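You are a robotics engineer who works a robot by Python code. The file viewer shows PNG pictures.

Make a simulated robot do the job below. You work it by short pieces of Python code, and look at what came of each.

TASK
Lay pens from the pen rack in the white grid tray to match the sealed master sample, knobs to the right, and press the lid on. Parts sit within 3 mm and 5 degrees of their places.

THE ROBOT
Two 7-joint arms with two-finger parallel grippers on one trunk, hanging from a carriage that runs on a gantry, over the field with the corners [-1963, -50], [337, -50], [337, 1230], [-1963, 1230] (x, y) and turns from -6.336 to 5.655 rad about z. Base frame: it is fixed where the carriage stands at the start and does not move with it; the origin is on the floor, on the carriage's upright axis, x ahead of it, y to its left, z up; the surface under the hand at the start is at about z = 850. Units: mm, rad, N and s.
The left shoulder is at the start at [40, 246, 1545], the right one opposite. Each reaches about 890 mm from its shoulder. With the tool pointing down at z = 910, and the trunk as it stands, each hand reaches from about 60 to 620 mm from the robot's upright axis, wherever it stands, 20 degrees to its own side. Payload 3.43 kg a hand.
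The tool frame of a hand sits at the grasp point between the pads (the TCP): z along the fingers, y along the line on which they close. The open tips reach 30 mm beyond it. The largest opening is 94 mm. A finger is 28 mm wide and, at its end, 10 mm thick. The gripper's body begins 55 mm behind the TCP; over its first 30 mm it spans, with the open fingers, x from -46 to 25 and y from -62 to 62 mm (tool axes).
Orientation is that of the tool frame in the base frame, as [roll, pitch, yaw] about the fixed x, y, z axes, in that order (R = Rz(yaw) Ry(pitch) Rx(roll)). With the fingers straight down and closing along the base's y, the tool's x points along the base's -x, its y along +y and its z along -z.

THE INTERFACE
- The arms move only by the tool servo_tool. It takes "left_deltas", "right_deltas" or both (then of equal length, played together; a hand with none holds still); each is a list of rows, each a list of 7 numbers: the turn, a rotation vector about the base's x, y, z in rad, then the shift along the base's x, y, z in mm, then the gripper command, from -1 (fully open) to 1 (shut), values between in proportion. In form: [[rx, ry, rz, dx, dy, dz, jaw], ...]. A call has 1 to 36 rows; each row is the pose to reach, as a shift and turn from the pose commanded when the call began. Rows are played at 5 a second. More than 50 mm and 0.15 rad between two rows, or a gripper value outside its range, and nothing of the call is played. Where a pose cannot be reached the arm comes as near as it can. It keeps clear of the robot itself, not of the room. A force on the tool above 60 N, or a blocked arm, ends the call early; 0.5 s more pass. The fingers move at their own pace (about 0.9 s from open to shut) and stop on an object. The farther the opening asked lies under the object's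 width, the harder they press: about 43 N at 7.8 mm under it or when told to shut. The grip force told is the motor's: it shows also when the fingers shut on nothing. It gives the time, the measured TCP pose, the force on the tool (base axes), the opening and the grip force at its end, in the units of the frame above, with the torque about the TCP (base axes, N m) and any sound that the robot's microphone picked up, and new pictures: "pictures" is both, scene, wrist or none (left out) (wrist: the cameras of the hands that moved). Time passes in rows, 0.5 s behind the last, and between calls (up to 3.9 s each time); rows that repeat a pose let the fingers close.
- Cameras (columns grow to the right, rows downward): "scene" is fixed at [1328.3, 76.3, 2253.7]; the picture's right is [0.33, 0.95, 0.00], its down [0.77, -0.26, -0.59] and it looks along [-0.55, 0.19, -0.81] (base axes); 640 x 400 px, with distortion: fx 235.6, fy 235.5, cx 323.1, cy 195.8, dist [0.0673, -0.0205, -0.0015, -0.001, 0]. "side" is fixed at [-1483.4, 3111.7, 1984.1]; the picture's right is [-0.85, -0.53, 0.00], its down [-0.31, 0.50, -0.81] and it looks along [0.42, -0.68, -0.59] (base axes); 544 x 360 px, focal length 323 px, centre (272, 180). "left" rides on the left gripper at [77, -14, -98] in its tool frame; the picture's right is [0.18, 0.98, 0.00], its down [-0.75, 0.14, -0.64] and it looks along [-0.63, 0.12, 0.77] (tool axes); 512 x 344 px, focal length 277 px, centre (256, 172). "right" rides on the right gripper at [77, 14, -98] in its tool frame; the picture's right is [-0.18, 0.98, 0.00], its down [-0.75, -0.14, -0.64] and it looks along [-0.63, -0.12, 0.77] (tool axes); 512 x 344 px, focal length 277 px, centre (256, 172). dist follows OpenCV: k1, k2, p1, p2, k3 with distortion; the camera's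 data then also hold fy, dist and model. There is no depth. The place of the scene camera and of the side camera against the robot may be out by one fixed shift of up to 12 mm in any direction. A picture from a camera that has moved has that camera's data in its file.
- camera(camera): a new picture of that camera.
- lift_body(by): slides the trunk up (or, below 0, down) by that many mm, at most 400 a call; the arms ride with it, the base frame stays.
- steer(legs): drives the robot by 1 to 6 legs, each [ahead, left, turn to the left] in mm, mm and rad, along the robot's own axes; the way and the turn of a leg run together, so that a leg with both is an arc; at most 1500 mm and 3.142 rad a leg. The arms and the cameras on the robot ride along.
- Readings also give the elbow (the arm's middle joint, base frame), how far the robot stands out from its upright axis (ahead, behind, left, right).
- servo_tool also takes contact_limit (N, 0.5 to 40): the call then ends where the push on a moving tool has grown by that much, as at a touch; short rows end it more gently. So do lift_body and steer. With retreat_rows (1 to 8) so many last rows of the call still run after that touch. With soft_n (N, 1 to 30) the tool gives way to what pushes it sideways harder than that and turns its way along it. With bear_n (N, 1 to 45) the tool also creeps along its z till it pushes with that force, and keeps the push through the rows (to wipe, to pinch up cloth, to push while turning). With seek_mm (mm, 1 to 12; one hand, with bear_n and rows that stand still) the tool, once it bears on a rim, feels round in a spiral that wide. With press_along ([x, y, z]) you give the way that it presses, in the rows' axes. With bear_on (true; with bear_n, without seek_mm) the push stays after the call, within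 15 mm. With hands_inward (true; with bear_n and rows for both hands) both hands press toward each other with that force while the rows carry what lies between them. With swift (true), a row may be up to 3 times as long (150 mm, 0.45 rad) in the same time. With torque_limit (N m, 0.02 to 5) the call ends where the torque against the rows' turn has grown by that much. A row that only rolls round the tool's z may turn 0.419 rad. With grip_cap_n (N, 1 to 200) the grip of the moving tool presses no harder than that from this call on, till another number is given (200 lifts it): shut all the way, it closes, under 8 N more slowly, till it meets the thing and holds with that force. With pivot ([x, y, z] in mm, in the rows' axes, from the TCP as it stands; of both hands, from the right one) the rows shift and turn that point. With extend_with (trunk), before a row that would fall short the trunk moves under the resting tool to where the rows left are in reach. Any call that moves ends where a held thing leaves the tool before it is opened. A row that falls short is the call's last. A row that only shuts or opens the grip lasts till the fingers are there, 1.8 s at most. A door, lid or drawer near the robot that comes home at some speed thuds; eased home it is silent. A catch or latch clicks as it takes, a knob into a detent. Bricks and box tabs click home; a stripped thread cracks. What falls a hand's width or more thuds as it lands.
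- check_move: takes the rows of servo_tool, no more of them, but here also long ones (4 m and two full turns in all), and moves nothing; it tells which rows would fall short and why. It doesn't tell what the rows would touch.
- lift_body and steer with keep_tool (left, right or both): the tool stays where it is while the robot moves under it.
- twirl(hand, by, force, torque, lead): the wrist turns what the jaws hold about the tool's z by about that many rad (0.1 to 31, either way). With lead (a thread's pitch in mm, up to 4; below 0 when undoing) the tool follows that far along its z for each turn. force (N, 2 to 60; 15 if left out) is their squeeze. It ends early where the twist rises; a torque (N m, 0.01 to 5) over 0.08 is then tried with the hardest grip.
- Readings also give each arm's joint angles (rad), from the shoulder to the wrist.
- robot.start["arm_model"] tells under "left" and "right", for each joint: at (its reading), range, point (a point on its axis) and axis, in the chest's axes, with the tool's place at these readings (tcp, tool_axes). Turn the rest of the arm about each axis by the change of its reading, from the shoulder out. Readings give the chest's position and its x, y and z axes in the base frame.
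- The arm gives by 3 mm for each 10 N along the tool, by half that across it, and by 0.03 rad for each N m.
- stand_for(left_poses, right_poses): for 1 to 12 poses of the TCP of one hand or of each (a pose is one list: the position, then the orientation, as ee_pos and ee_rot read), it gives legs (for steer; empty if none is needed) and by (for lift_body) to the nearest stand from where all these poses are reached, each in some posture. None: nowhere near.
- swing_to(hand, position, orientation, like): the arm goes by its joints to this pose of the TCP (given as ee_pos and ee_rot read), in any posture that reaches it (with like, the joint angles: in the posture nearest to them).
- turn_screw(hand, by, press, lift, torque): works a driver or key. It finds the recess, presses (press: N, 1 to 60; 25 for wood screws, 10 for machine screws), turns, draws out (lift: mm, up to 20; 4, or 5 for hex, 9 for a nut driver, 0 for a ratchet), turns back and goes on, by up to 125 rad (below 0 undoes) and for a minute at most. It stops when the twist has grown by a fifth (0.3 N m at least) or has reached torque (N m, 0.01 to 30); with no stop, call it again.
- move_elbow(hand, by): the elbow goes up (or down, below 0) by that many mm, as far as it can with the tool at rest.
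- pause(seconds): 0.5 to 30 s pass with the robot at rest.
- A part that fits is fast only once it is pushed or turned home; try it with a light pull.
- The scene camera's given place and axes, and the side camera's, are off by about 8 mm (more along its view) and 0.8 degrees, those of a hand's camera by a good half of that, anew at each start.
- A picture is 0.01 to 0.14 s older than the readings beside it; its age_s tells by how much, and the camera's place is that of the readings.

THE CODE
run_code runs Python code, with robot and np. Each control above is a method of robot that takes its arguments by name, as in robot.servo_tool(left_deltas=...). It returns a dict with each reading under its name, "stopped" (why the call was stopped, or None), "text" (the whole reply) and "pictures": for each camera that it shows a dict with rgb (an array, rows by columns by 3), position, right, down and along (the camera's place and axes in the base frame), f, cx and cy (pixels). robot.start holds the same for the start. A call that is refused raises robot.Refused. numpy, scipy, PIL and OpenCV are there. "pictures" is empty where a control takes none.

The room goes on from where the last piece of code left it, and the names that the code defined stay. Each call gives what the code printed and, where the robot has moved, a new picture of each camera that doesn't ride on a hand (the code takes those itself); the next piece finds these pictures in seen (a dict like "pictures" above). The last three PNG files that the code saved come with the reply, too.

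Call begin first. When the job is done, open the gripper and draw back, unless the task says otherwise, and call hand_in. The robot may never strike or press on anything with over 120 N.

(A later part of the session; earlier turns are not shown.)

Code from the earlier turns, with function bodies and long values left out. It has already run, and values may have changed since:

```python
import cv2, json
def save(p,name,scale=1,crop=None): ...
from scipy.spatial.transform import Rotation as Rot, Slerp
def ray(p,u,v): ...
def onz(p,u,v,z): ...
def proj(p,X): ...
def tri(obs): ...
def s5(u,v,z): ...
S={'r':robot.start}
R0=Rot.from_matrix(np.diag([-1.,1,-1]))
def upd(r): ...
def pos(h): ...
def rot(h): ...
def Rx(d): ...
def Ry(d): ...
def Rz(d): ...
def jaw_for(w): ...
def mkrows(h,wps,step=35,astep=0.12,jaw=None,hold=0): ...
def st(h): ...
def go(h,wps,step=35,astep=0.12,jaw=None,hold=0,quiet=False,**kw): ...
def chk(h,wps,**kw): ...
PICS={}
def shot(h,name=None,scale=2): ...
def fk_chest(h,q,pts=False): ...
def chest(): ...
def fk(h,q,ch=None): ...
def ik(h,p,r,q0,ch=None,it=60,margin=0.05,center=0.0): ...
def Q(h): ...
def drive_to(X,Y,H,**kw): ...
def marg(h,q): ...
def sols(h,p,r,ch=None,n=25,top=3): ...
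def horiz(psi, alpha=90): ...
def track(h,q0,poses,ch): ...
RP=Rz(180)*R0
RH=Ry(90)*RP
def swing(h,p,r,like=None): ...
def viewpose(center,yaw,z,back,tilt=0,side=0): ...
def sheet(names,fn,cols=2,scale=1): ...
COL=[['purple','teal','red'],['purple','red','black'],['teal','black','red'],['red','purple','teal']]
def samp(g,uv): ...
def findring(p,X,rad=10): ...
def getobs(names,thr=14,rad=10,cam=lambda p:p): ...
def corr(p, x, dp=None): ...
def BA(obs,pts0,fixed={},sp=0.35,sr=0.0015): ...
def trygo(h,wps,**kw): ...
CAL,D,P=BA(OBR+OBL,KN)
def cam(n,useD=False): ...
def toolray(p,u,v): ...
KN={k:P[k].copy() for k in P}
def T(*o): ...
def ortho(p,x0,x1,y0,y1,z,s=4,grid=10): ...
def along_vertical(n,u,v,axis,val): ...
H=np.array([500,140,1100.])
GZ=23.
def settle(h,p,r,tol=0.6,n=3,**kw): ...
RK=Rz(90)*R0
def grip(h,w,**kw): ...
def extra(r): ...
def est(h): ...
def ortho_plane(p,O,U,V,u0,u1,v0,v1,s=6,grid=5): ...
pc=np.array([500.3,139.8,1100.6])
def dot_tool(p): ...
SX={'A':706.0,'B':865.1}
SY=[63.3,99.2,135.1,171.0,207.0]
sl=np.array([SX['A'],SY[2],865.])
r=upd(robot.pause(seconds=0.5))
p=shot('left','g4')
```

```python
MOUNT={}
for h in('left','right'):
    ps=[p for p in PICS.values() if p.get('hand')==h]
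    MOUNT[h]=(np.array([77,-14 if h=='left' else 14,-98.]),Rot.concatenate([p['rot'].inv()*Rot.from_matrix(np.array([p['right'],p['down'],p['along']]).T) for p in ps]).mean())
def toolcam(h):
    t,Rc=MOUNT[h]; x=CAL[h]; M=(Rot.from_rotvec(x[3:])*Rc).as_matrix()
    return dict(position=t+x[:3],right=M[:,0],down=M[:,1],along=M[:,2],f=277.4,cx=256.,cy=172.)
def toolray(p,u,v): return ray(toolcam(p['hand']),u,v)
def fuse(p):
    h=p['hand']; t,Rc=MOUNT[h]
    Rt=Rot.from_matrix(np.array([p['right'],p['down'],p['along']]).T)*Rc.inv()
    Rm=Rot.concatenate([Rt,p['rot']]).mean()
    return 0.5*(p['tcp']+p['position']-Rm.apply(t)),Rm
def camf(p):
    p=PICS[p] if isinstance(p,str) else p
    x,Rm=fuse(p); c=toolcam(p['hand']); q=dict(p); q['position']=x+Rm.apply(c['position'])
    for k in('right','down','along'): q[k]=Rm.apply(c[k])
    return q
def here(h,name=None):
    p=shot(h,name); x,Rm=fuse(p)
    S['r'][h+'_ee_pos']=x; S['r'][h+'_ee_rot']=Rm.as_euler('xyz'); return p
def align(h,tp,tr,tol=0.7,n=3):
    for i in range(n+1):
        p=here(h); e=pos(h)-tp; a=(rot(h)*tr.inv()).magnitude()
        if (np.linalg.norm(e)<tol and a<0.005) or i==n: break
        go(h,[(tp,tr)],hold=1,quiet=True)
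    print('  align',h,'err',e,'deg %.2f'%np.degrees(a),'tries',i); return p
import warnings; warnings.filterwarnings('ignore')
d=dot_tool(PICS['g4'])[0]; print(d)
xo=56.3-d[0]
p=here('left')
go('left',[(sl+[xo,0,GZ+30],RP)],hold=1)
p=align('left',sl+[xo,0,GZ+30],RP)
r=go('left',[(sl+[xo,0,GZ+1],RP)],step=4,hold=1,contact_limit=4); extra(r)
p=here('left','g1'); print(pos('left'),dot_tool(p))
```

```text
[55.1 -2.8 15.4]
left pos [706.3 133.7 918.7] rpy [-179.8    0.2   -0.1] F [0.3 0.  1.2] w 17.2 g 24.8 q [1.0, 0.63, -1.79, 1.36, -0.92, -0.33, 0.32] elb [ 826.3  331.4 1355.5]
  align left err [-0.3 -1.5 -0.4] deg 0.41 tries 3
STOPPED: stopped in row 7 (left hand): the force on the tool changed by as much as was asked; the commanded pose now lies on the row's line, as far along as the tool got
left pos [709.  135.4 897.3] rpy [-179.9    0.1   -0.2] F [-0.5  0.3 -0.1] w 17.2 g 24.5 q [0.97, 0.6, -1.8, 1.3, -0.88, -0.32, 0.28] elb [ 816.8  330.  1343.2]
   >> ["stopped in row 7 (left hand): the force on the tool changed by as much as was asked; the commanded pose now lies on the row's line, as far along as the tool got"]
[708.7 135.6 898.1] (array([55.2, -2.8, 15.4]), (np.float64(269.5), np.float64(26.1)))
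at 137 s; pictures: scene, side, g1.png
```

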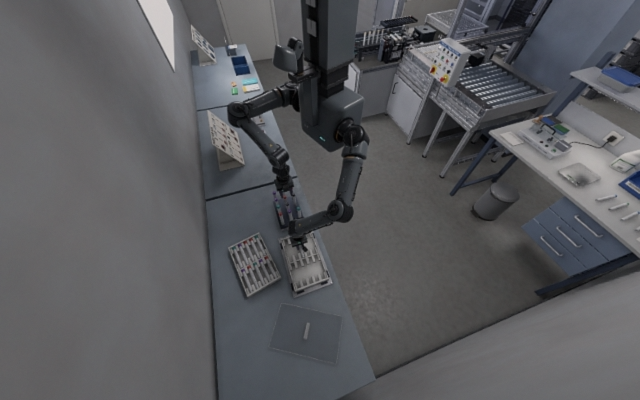

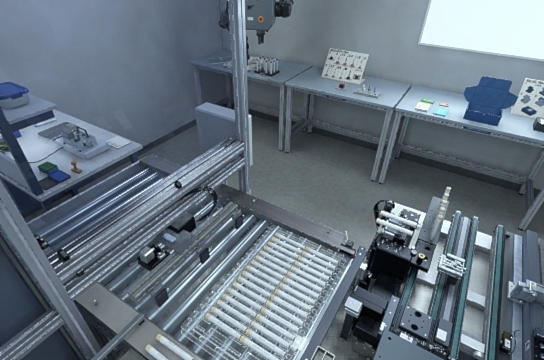

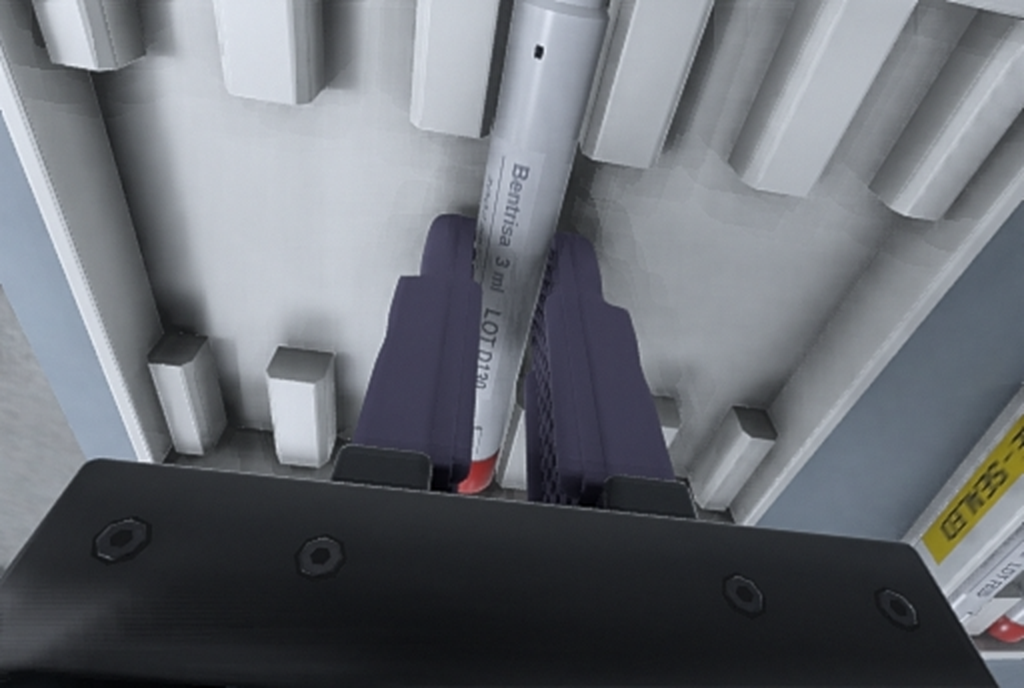

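```python
go('right',[([540,135,1090],Ry(0)*R0)],jaw=-1,hold=2)
p=here('right','g2')
save(p,'g2z.png',5,(170,40,370,220))
save(np.hstack([ortho(camf('g1'),620,790,90,180,871,5)]),'o3.png')
```

```text
right pos [ 537.9  134.1 1090.4] rpy [ 179.9   -0.1 -179.8] F [-0.1 -0.7 -0.2] w 93.6 g 0.0 q [1.54, -0.14, -2.06, 1.55, -1.09, -0.01, 2.05] elb [ 304.6   42.  1489.3]
at 138 s; pictures: scene, side, g2.png, g2z.png, o3.png
```

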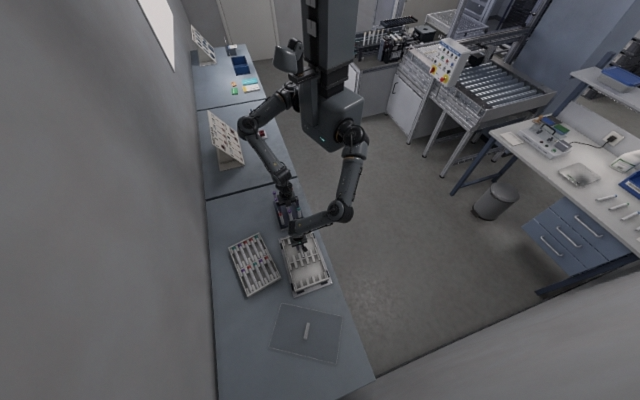

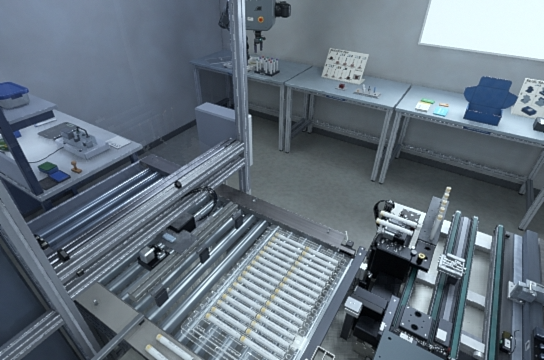

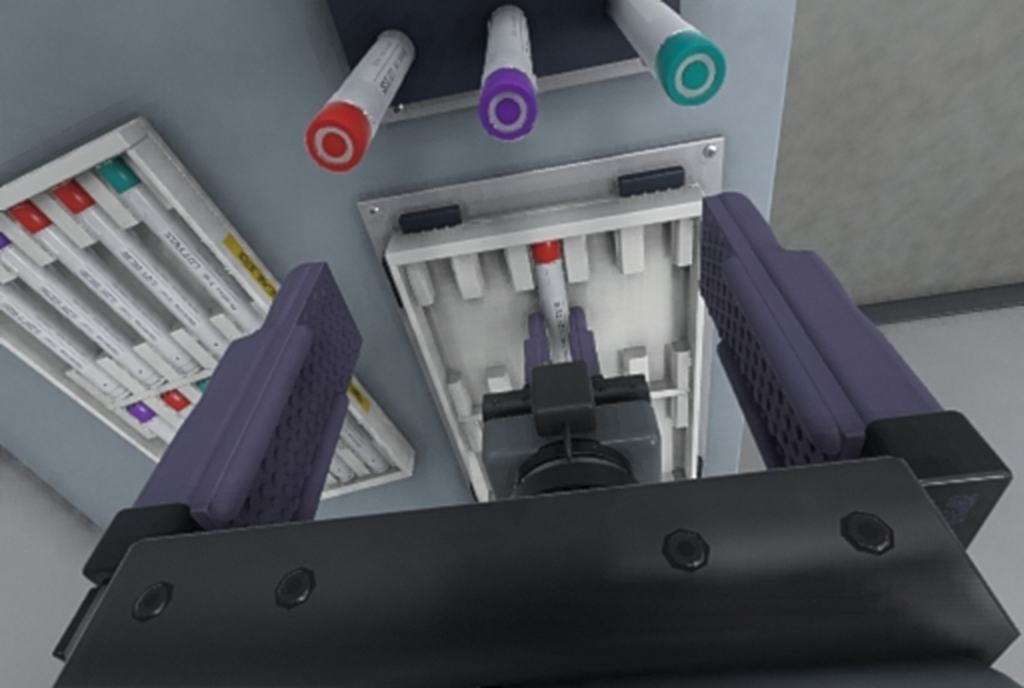

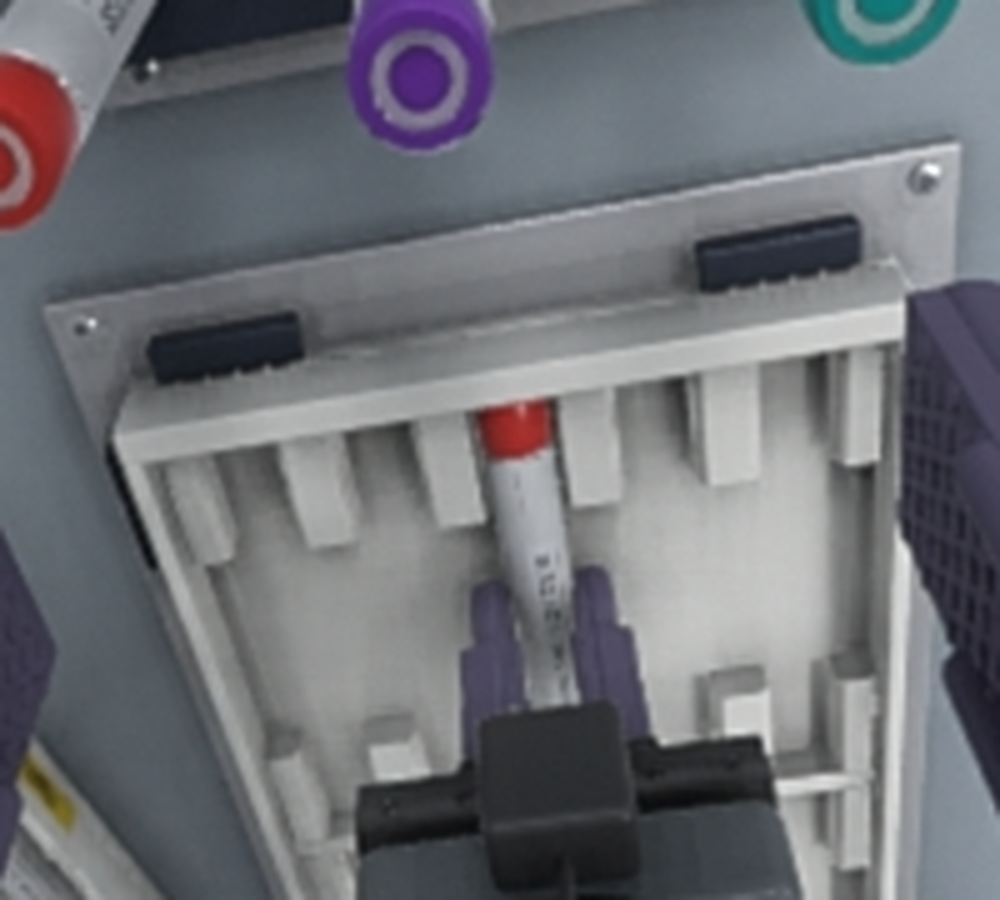

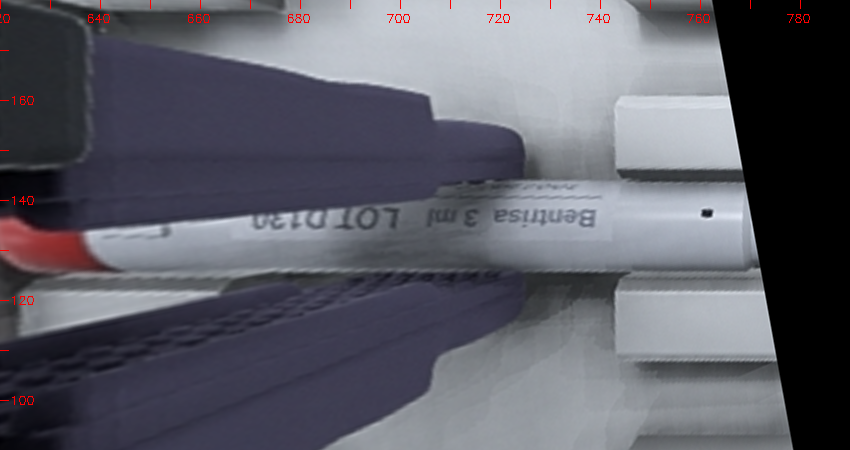

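```python
ims=[ortho_plane(camf(n),[667.3,0,0],[0,1,0],[0,0,-1],170,240,-885,-845,s=10) for n in('g1','g4','e2')]
save(np.vstack(ims),'o1.png')
ims=[ortho_plane(camf(n),[744.3,0,0],[0,1,0],[0,0,-1],170,240,-885,-845,s=10) for n in('g2','t3')]
save(np.vstack(ims),'o2.png')
```

```text
at 138 s; pictures: o1.png, o2.png
```

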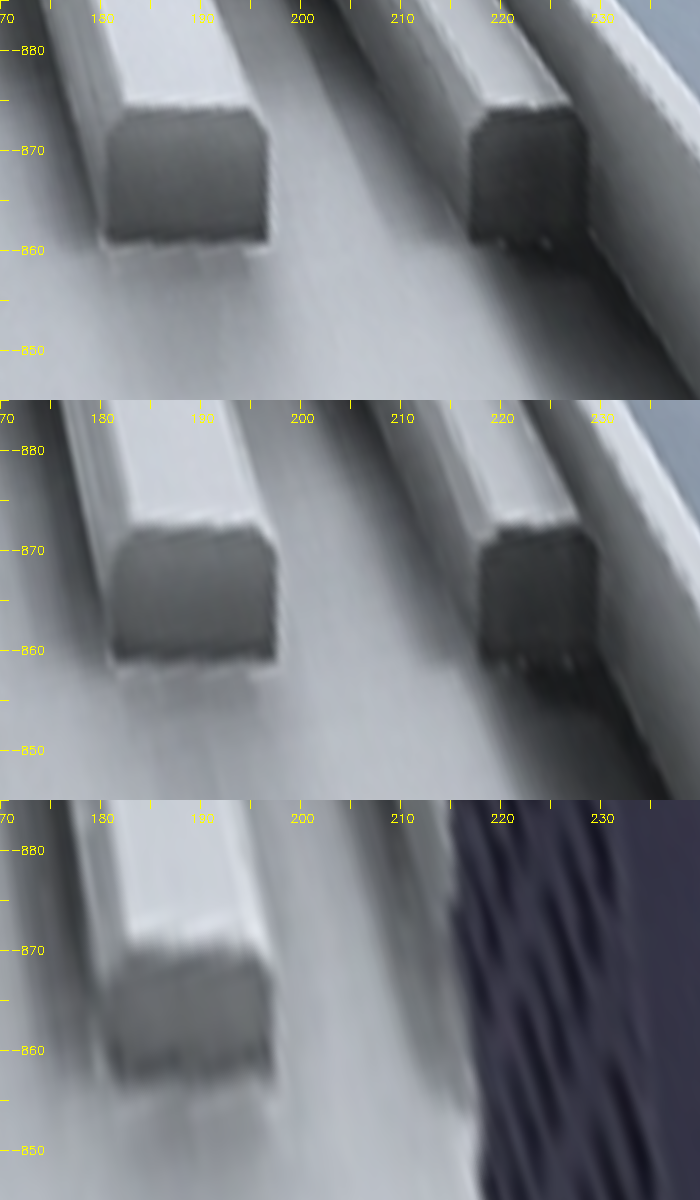

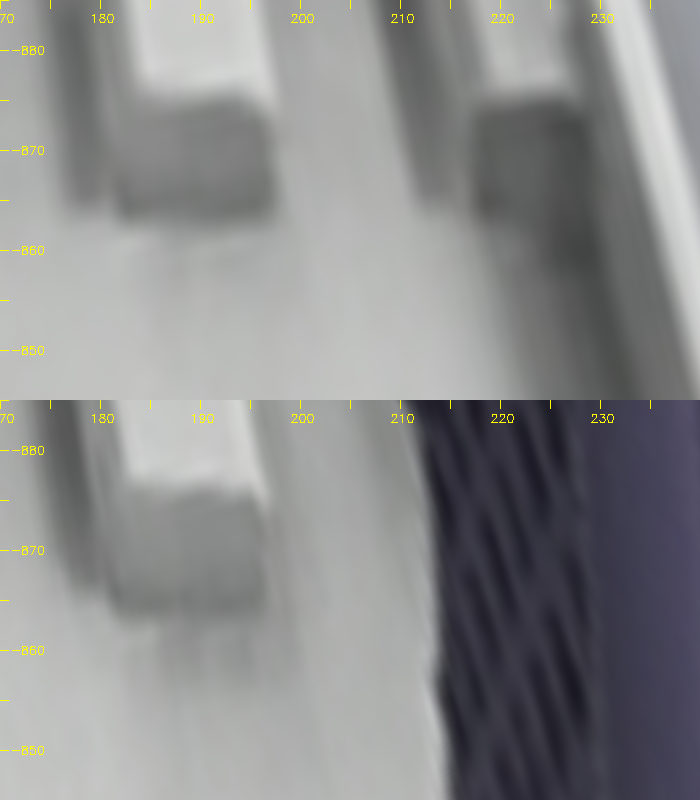

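```python
r=go('left',[(np.array([706+xo,135.1,896.5]),RP)],step=1.5,hold=2,contact_limit=3); extra(r)
p=here('left'); print(pos('left'))
r=grip('left',24); extra(r)
p=here('left','g1'); print(dot_tool(p))
r=go('left',[(pos('left')+[0,0,40],None)],step=10,contact_limit=5); extra(r)
go('left',[([745,135,990],Ry(-15)*RP)],hold=2,jaw=jaw_for(70))
p=here('left','g2')
save(ortho(camf('g2'),620,800,90,180,874,5),'o3.png')
```

```text
STOPPED: stopped in row 3 (left hand): the force on the tool changed by as much as was asked; the commanded pose now lies on the row's line, as far along as the tool got
left pos [708.4 134.4 897.6] rpy [180.   -0.2   0.2] F [0.4 0.8 0.6] w 17.2 g 25.0 q [0.97, 0.61, -1.8, 1.31, -0.88, -0.32, 0.29] elb [ 817.4  330.2 1342. ]
   >> ["stopped in row 3 (left hand): the force on the tool changed by as much as was asked; the commanded pose now lies on the row's line, as far along as the tool got"]
[708.1 134.7 897. ]
left grip w 24.9 g 0.0 F [0.0, -0.9, 0.4] pos [708.4 134.4 897.5]
(array([55.2, -2.8, 15.4]), (np.float64(269.5), np.float64(26.1)))
left pos [707.  135.7 938. ] rpy [180.   -0.2   0.2] F [0.6 0.  0.1] w 24.9 g 0.2 q [1.02, 0.67, -1.76, 1.44, -0.97, -0.35, 0.35] elb [ 837.2  337.3 1361. ]
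left pos [746.6 133.8 990.5] rpy [179.9 -15.   -0.2] F [-0.3  0.7  0.1] w 70.2 g 0.0 q [1.12, 0.68, -1.78, 1.56, -1.2, -0.57, 0.53] elb [ 840.5  326.8 1384.4]
at 143 s; pictures: scene, side, g1.png, g2.png, o3.png
```

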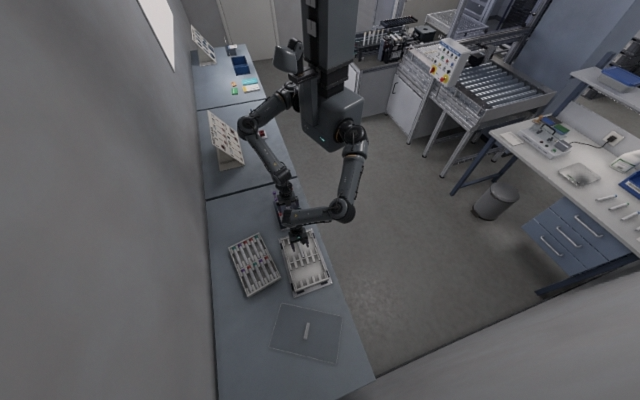

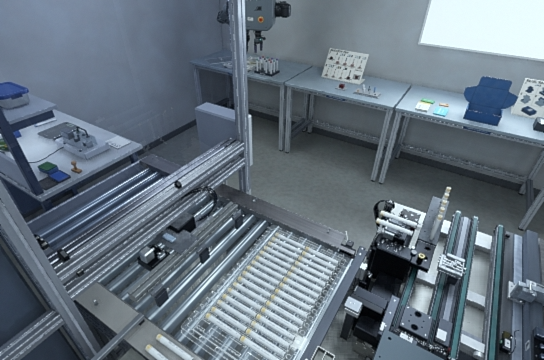

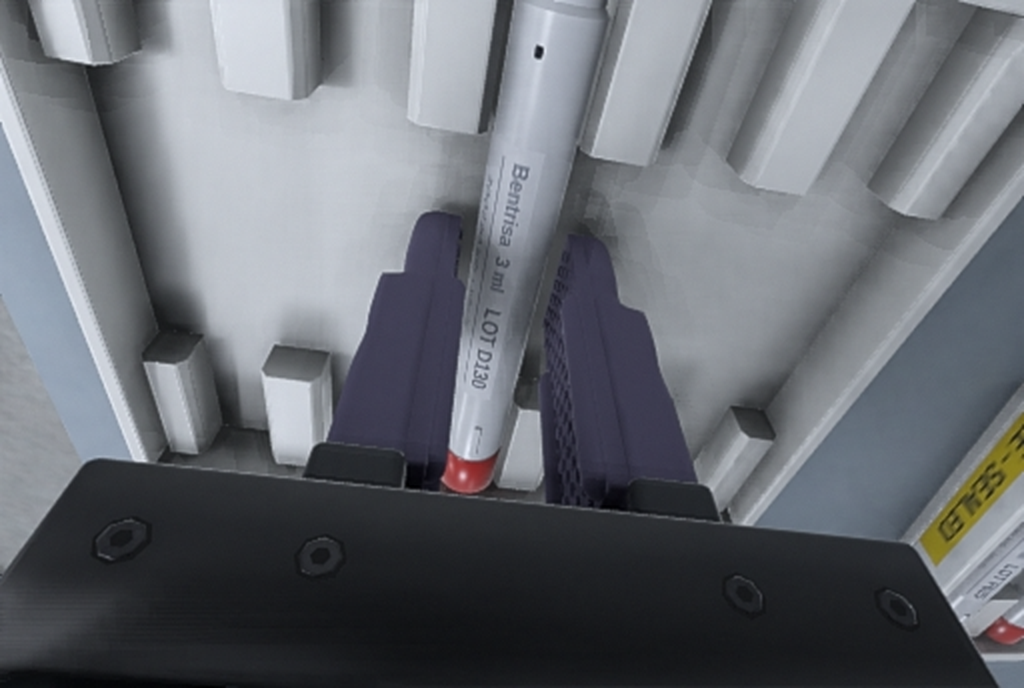

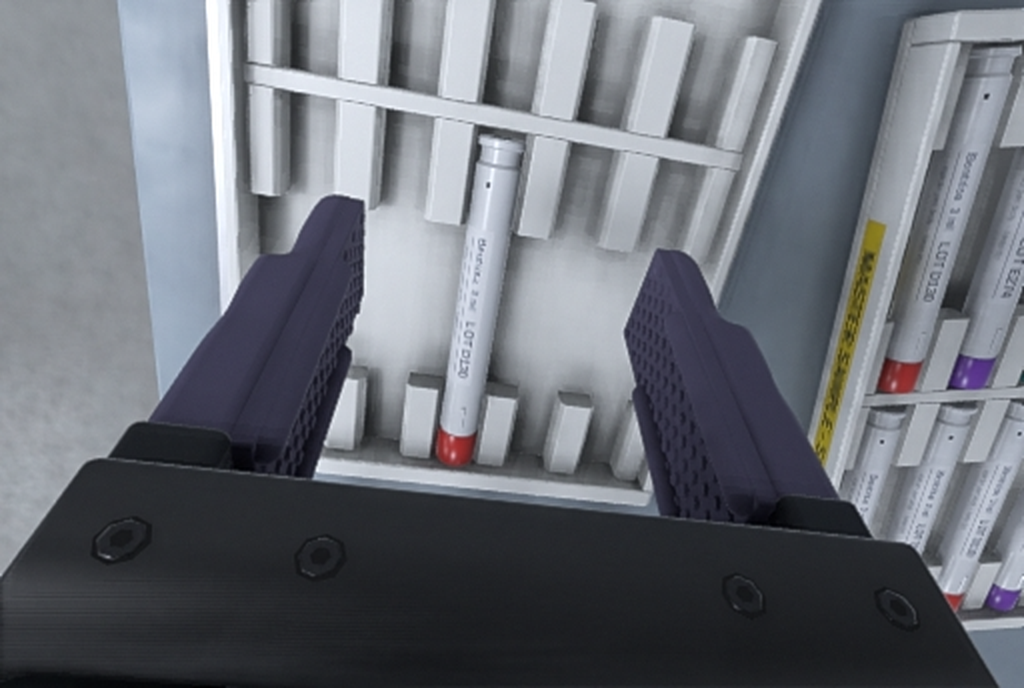

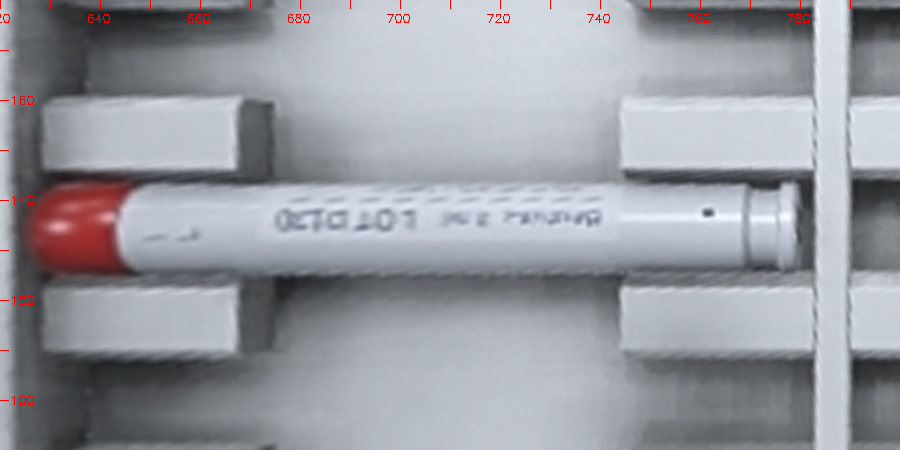

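```python
def TF(*o): return tri([(camf(n),u/2,v/2) for n,u,v in o])
go('left',[([800,60,990],Ry(-15)*RP)],hold=2,quiet=True); here('left','h1')
go('left',[([800,200,990],Ry(-15)*RP)],hold=2,quiet=True); here('left','h2')
for z in(874,):
    save(np.vstack([ortho(camf(n),620,800,100,170,z,5) for n in('h1','h2')]),'o3.png')
```

```text
at 146 s; pictures: scene, side, h1.png, h2.png, o3.png
```

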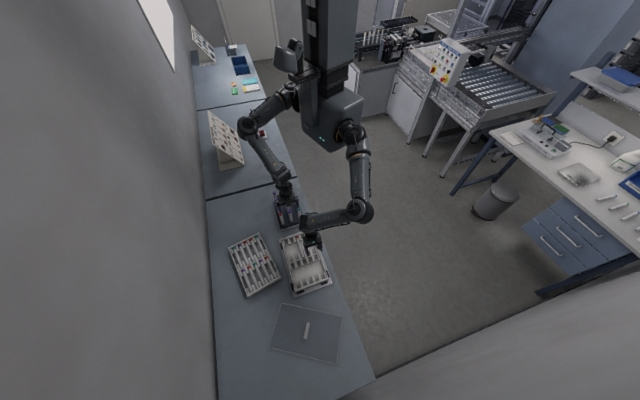

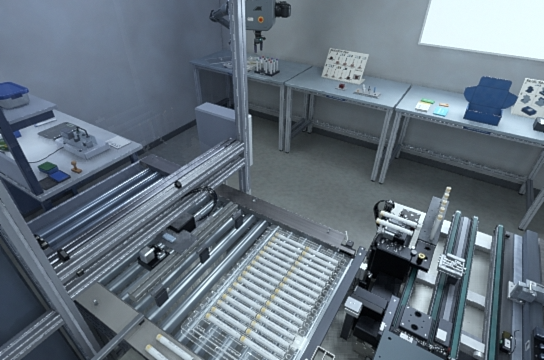

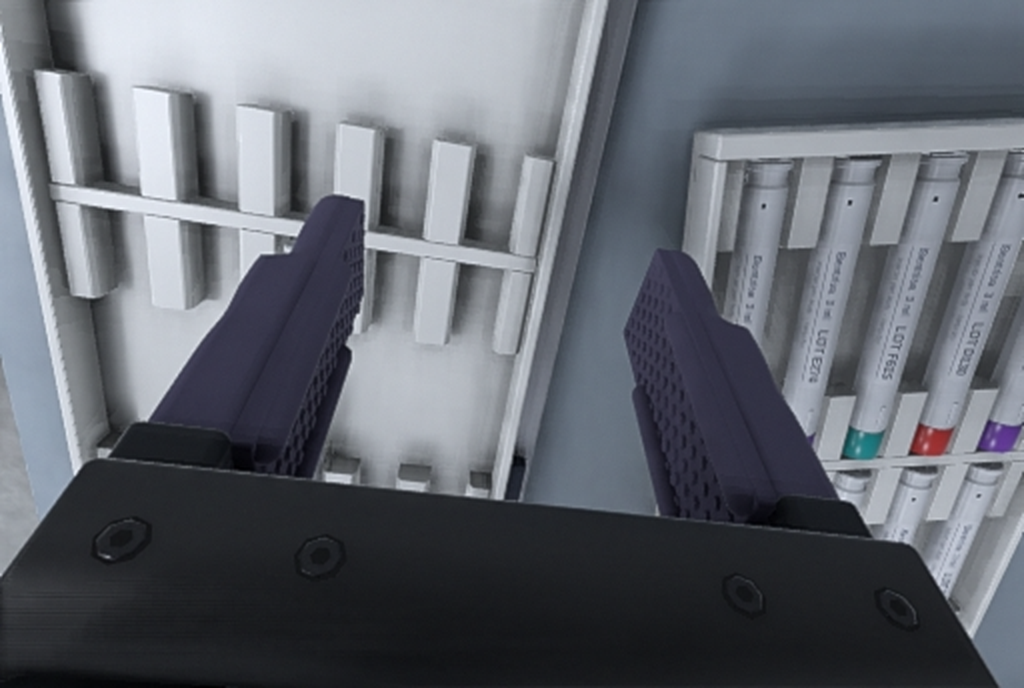

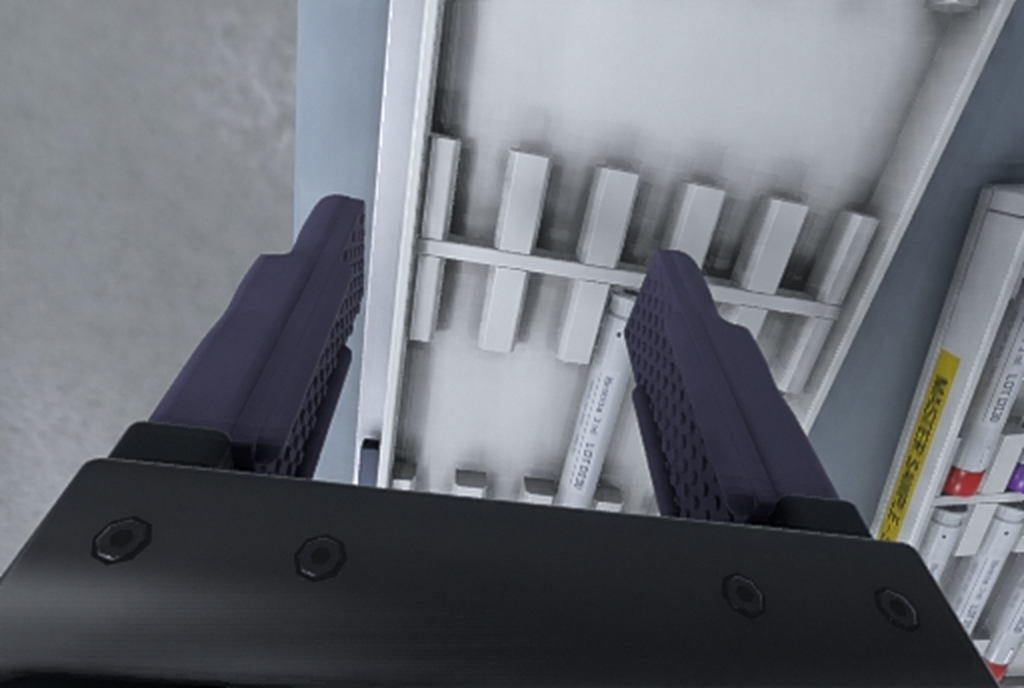

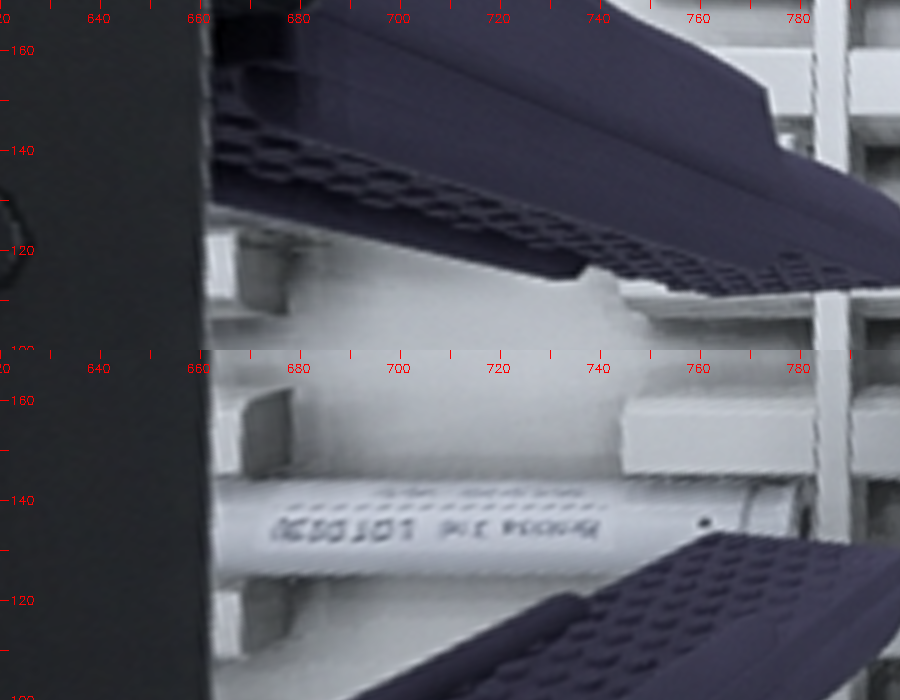

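```python
print('master dot',TF(('m3',569,358),('h1',935,199)),TF(('m3',646,332),('h1',850,203)))
print('master rib',TF(('m3',588,307),('h1',883,243)))
print('tray dot',TF(('g1',539,52),('g2',488,185),('h2',619,334)),'rib',TF(('g1',443,130),('g2',443,221),('h2',572,362)))
class Halt(Exception): pass
def need(c,msg):
    if not c: raise Halt(msg)
def tg(h,wps,**kw):
    r=trygo(h,wps,quiet=True,**kw); need(r is not None,'out of reach'); extra(r)
    need('out of reach' not in r['text'],'fell short'); return r
def pick(k,tag):
    top=np.r_[KN[k][:2],1002.]
    if pos('right')[2]<1080: tg('right',[(np.r_[pos('right')[:2],1090],None)])
    tg('right',[(top+[0,0,75],RK),(top+[0,0,42],RK)],jaw=jaw_for(44),hold=2)
    p=align('right',top+[0,0,42],RK,tol=1.2,n=1)
    f=findring(camf(p),KN[k],rad=8); X=onz(camf(p),*f[0],1002.); print('  knob seen at',X,'off',X-top,'score %.0f'%f[1])
    need(np.linalg.norm(X-top)<3,'knob not where expected')
    r=tg('right',[(top,RK)],step=15,hold=1,contact_limit=6); need(not r['stopped'],'touch on the way down')
    r=grip('right',None,grip_cap_n=20); need(16<r['right_width']<20,'no pen')
    here('right'); gp=pos('right'); off=top-gp
    r=tg('right',[(gp+[0,0,42],None)],step=10,contact_limit=12); need(not r['stopped'],'pen sticks')
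    r=tg('right',[(np.r_[top[:2],1175],RK),(H+[0,0,75],R0)],hold=1); need(not r['stopped'],'stop on carry')
    need(16<r['right_width']<20,'pen lost')
    return off
def handover(off,tag):
    here('right'); 
    pc=pos('right')+Rz(-90).apply([0,off[1],off[2]])+rot('right').apply([0,0,73.2]); print('  pen centre',pc)
    tg('left',[(pc+[GZ+45,0,0],RH)],hold=1,jaw=jaw_for(50))
    here('left',tag+'_lab')
    r=tg('left',[(pc+[GZ,0,0],RH)],step=15,hold=1,contact_limit=6); need(not r['stopped'],'touch at hand-over')
    align('left',pc+[GZ,0,0],RH,tol=1.5,n=1)
    r=grip('left',None,grip_cap_n=25); need(15.5<r['left_width']<19.5 and r['left_grasp_force']>10,'left has no pen')
    r=grip('right',44)
    r=tg('left',[(pc+[GZ+70,0,0],RH)],step=20); need(not r['stopped'] and 15.5<r['left_width']<19.5,'trouble leaving')
def hover(row,j,tag):
    sl=np.array([SX[row],SY[j],897.])
    r=tg('left',[([670,140,1090],Ry(45)*RP),([max(706,sl[0]-60),(138+sl[1])/2,1030],RP),(sl+[0,0,32],RP)],hold=2); need(not r['stopped'],'stop on carry')
    p=here('left',tag+'_hov'); d,uv=dot_tool(p); print('  dot',d,uv); need(50<d[0]<61 and abs(d[1])<7,'dot not found')
    return sl+[56.3-d[0],0,0]
def lay(t,tag,w=24):
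    align('left',t+[0,0,24],RP,tol=0.9,n=2)
    r=tg('left',[(t+[0,0,10],RP)],step=4,hold=1,contact_limit=4); need(not r['stopped'],'early touch')
    align('left',t+[0,0,10],RP,tol=0.9,n=1)
    r=go('left',[(t+[0,0,-3],RP)],step=2,hold=1,contact_limit=4,quiet=True)
    p=here('left',tag+'_down'); print('  down at',pos('left')-t,'F',S['r']['left_ft_force'],dot_tool(p))
    need(pos('left')[2]<899.5,'not down')
    r=grip('left',w); extra(r)
    p=here('left',tag+'_open'); print('  open',dot_tool(p))
    r=tg('left',[(pos('left')+[0,0,40],None)],step=10,contact_limit=5); need(not r['stopped'],'touch on the way up')
    tg('left',[([t[0]+35,t[1],985],Ry(-12)*RP)],hold=2,jaw=jaw_for(70))
    p=here('left',tag+'_done')
    return ortho(camf(p),t[0]-90,t[0]+90,t[1]-30,t[1]+30,874,5)
def ready():
    tg('left',[([780,140,1060],RP),([730,140,1100],Ry(45)*RP),(H+[GZ+150,0,0],RH)],jaw=jaw_for(50))
def cycle(k,row,j,tag):
    print('==',tag,COL[k[0]][k[1]],k,row,j)
    ready(); off=pick(k,tag); handover(off,tag); t=hover(row,j,tag); im=lay(t,tag)
    sheet([tag+'_lab',tag+'_hov',tag+'_open',tag+'_done'],'sheet_'+tag+'.png')
    save(im,'ortho_'+tag+'.png')
go('right',[([450,135,1100],R0)],quiet=True)
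cycle((3,1),'A',1,'p2')
```

```text
master dot (array([ 840.6, -116.9,  872.7]), [0.2, 0.2]) (array([833.3, -82. , 872.9]), [0.4, 0.4])
master rib (array([ 819.2, -105.4,  870.1]), [0.0, 0.0])
tray dot (array([762.8, 137.4, 878.7]), [0.1, 0.5, 0.5]) rib (array([744.8, 153.1, 874.4]), [0.3, 0.2, 0.1])
== p2 purple (3, 1) A 1
  align right err [ 0.1 -1.  -0.6] deg 0.24 tries 1
  knob seen at [ 513.8  135.3 1002. ] off [ 0.2 -0.1  0. ] score 30
right grip w 18.2 g 16.6 F [0.0, 0.2, -0.2] pos [ 513.8  136.8 1002.8]
  pen centre [ 499.3  141.6 1100.7]
  align left err [-1.9  1.1  0.1] deg 0.46 tries 1
left grip w 17.7 g 25.5 F [0.7, -2.2, 0.8] pos [ 521.2  142.  1100.3]
right grip w 43.7 g 0.2 F [0.8, 0.2, 0.2] pos [ 500.3  139.8 1175.2]
  dot [54.8 -2.5 15.4] (np.float64(270.1), np.float64(27.3))
  align left err [-0.4  0.4  0.5] deg 0.50 tries 2
STOPPED: stopped in row 3 (left hand): the force on the tool changed by as much as was asked; the commanded pose now lies on the row's line, as far along as the tool got
   >> ["stopped in row 3 (left hand): the force on the tool changed by as much as was asked; the commanded pose now lies on the row's line, as far along as the tool got"]
Traceback (most recent call last):
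  File "code35", line 61, in <module>
    cycle((3,1),'A',1,'p2')
    ~~~~~^^^^^^^^^^^^^^^^^^
  File "code35", line 57, in cycle
    ready(); off=pick(k,tag); handover(off,tag); t=hover(row,j,tag); im=lay(t,tag)
                                                                        ~~~^^^^^^^
  File "code35", line 42, in lay
    r=tg('left',[(t+[0,0,10],RP)],step=4,hold=1,contact_limit=4); need(not r['stopped'],'early touch')
                                                                  ~~~~^^^^^^^^^^^^^^^^^^^^^^^^^^^^^^^^
  File "code35", line 7, in need
    if not c: raise Halt(msg)
              ^^^^^^^^^^^^^^^
Halt: early touch
at 182 s; pictures: scene, side, p2_lab.png, p2_hov.png
```

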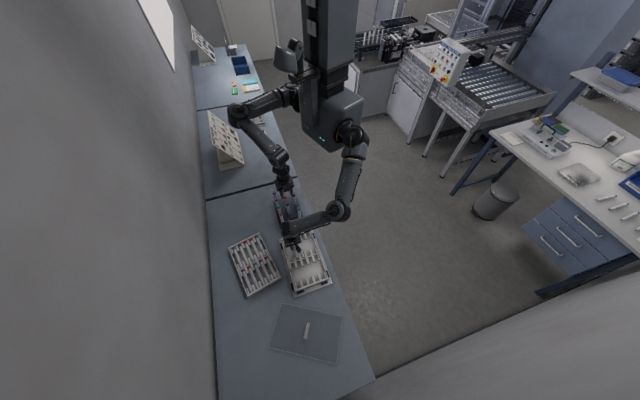

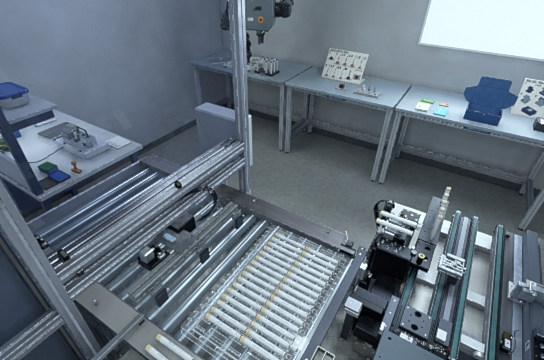

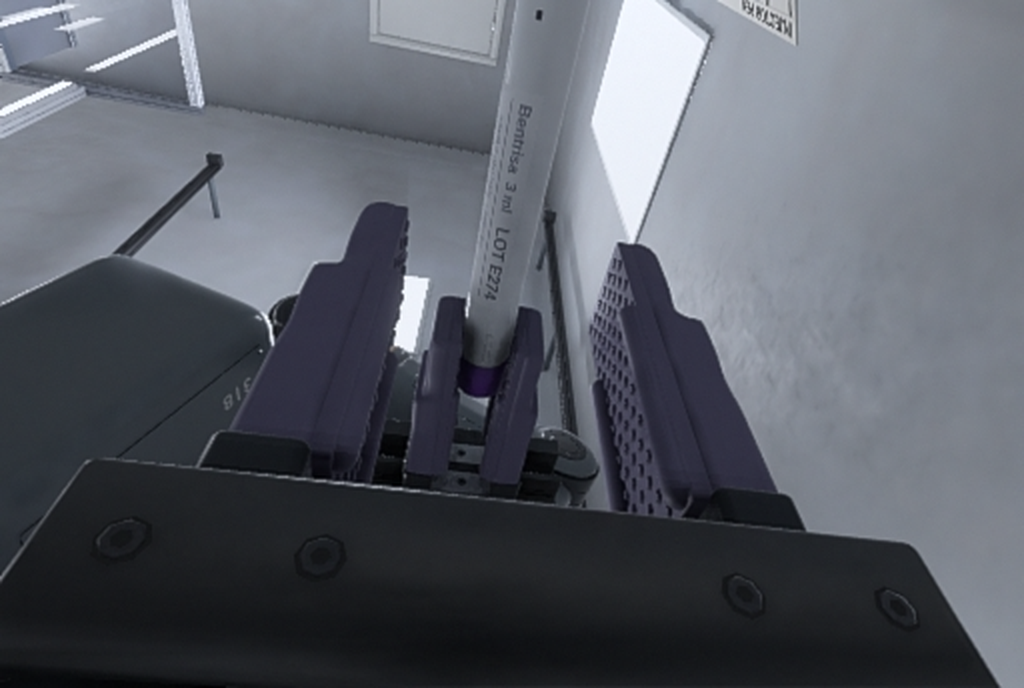

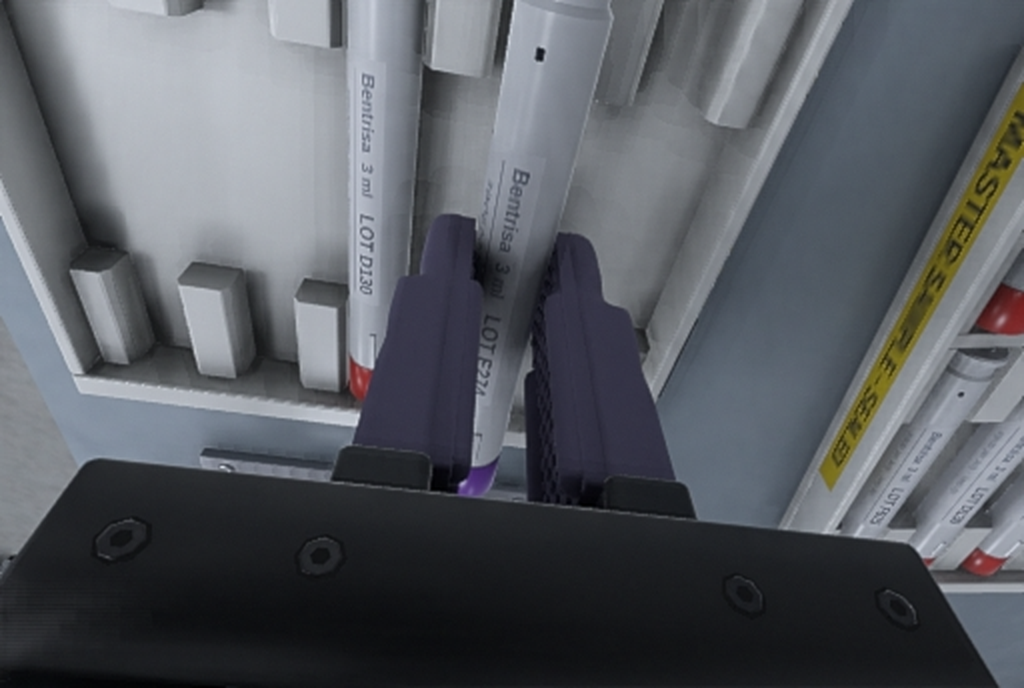

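```python
st('left'); print(S['r']['left_ft_torque'])
p=here('left','g1'); print(pos('left'),dot_tool(p))
go('right',[([540,110,1090],R0)],jaw=-1,hold=2)
p=here('right','g2')
save(p,'g2z.png',5,(170,40,370,220))
```

```text
left pos [707.1  99.7 917.5] rpy [-180.    -0.2    0.3] F [-0.7 -0.1 -0.3] w 17.5 g 25.0 q [0.9, 0.56, -1.55, 1.22, -1.03, -0.39, 0.19] elb [ 806.8  327.9 1324.9]
[-0.01, 0.02, -0.01]
[706.2  99.6 917. ] (array([54.9, -2.5, 15.4]), (np.float64(270.1), np.float64(27.1)))
right pos [ 540.6  110.3 1088.9] rpy [-179.9   -0.1 -180. ] F [-0.2  0.8 -0.3] w 94.0 g 0.0 q [1.52, -0.12, -2.03, 1.49, -1.12, -0.02, 1.97] elb [ 295.4   32.7 1480.2]
at 183 s; pictures: scene, side, g1.png, g2.png, g2z.png
```

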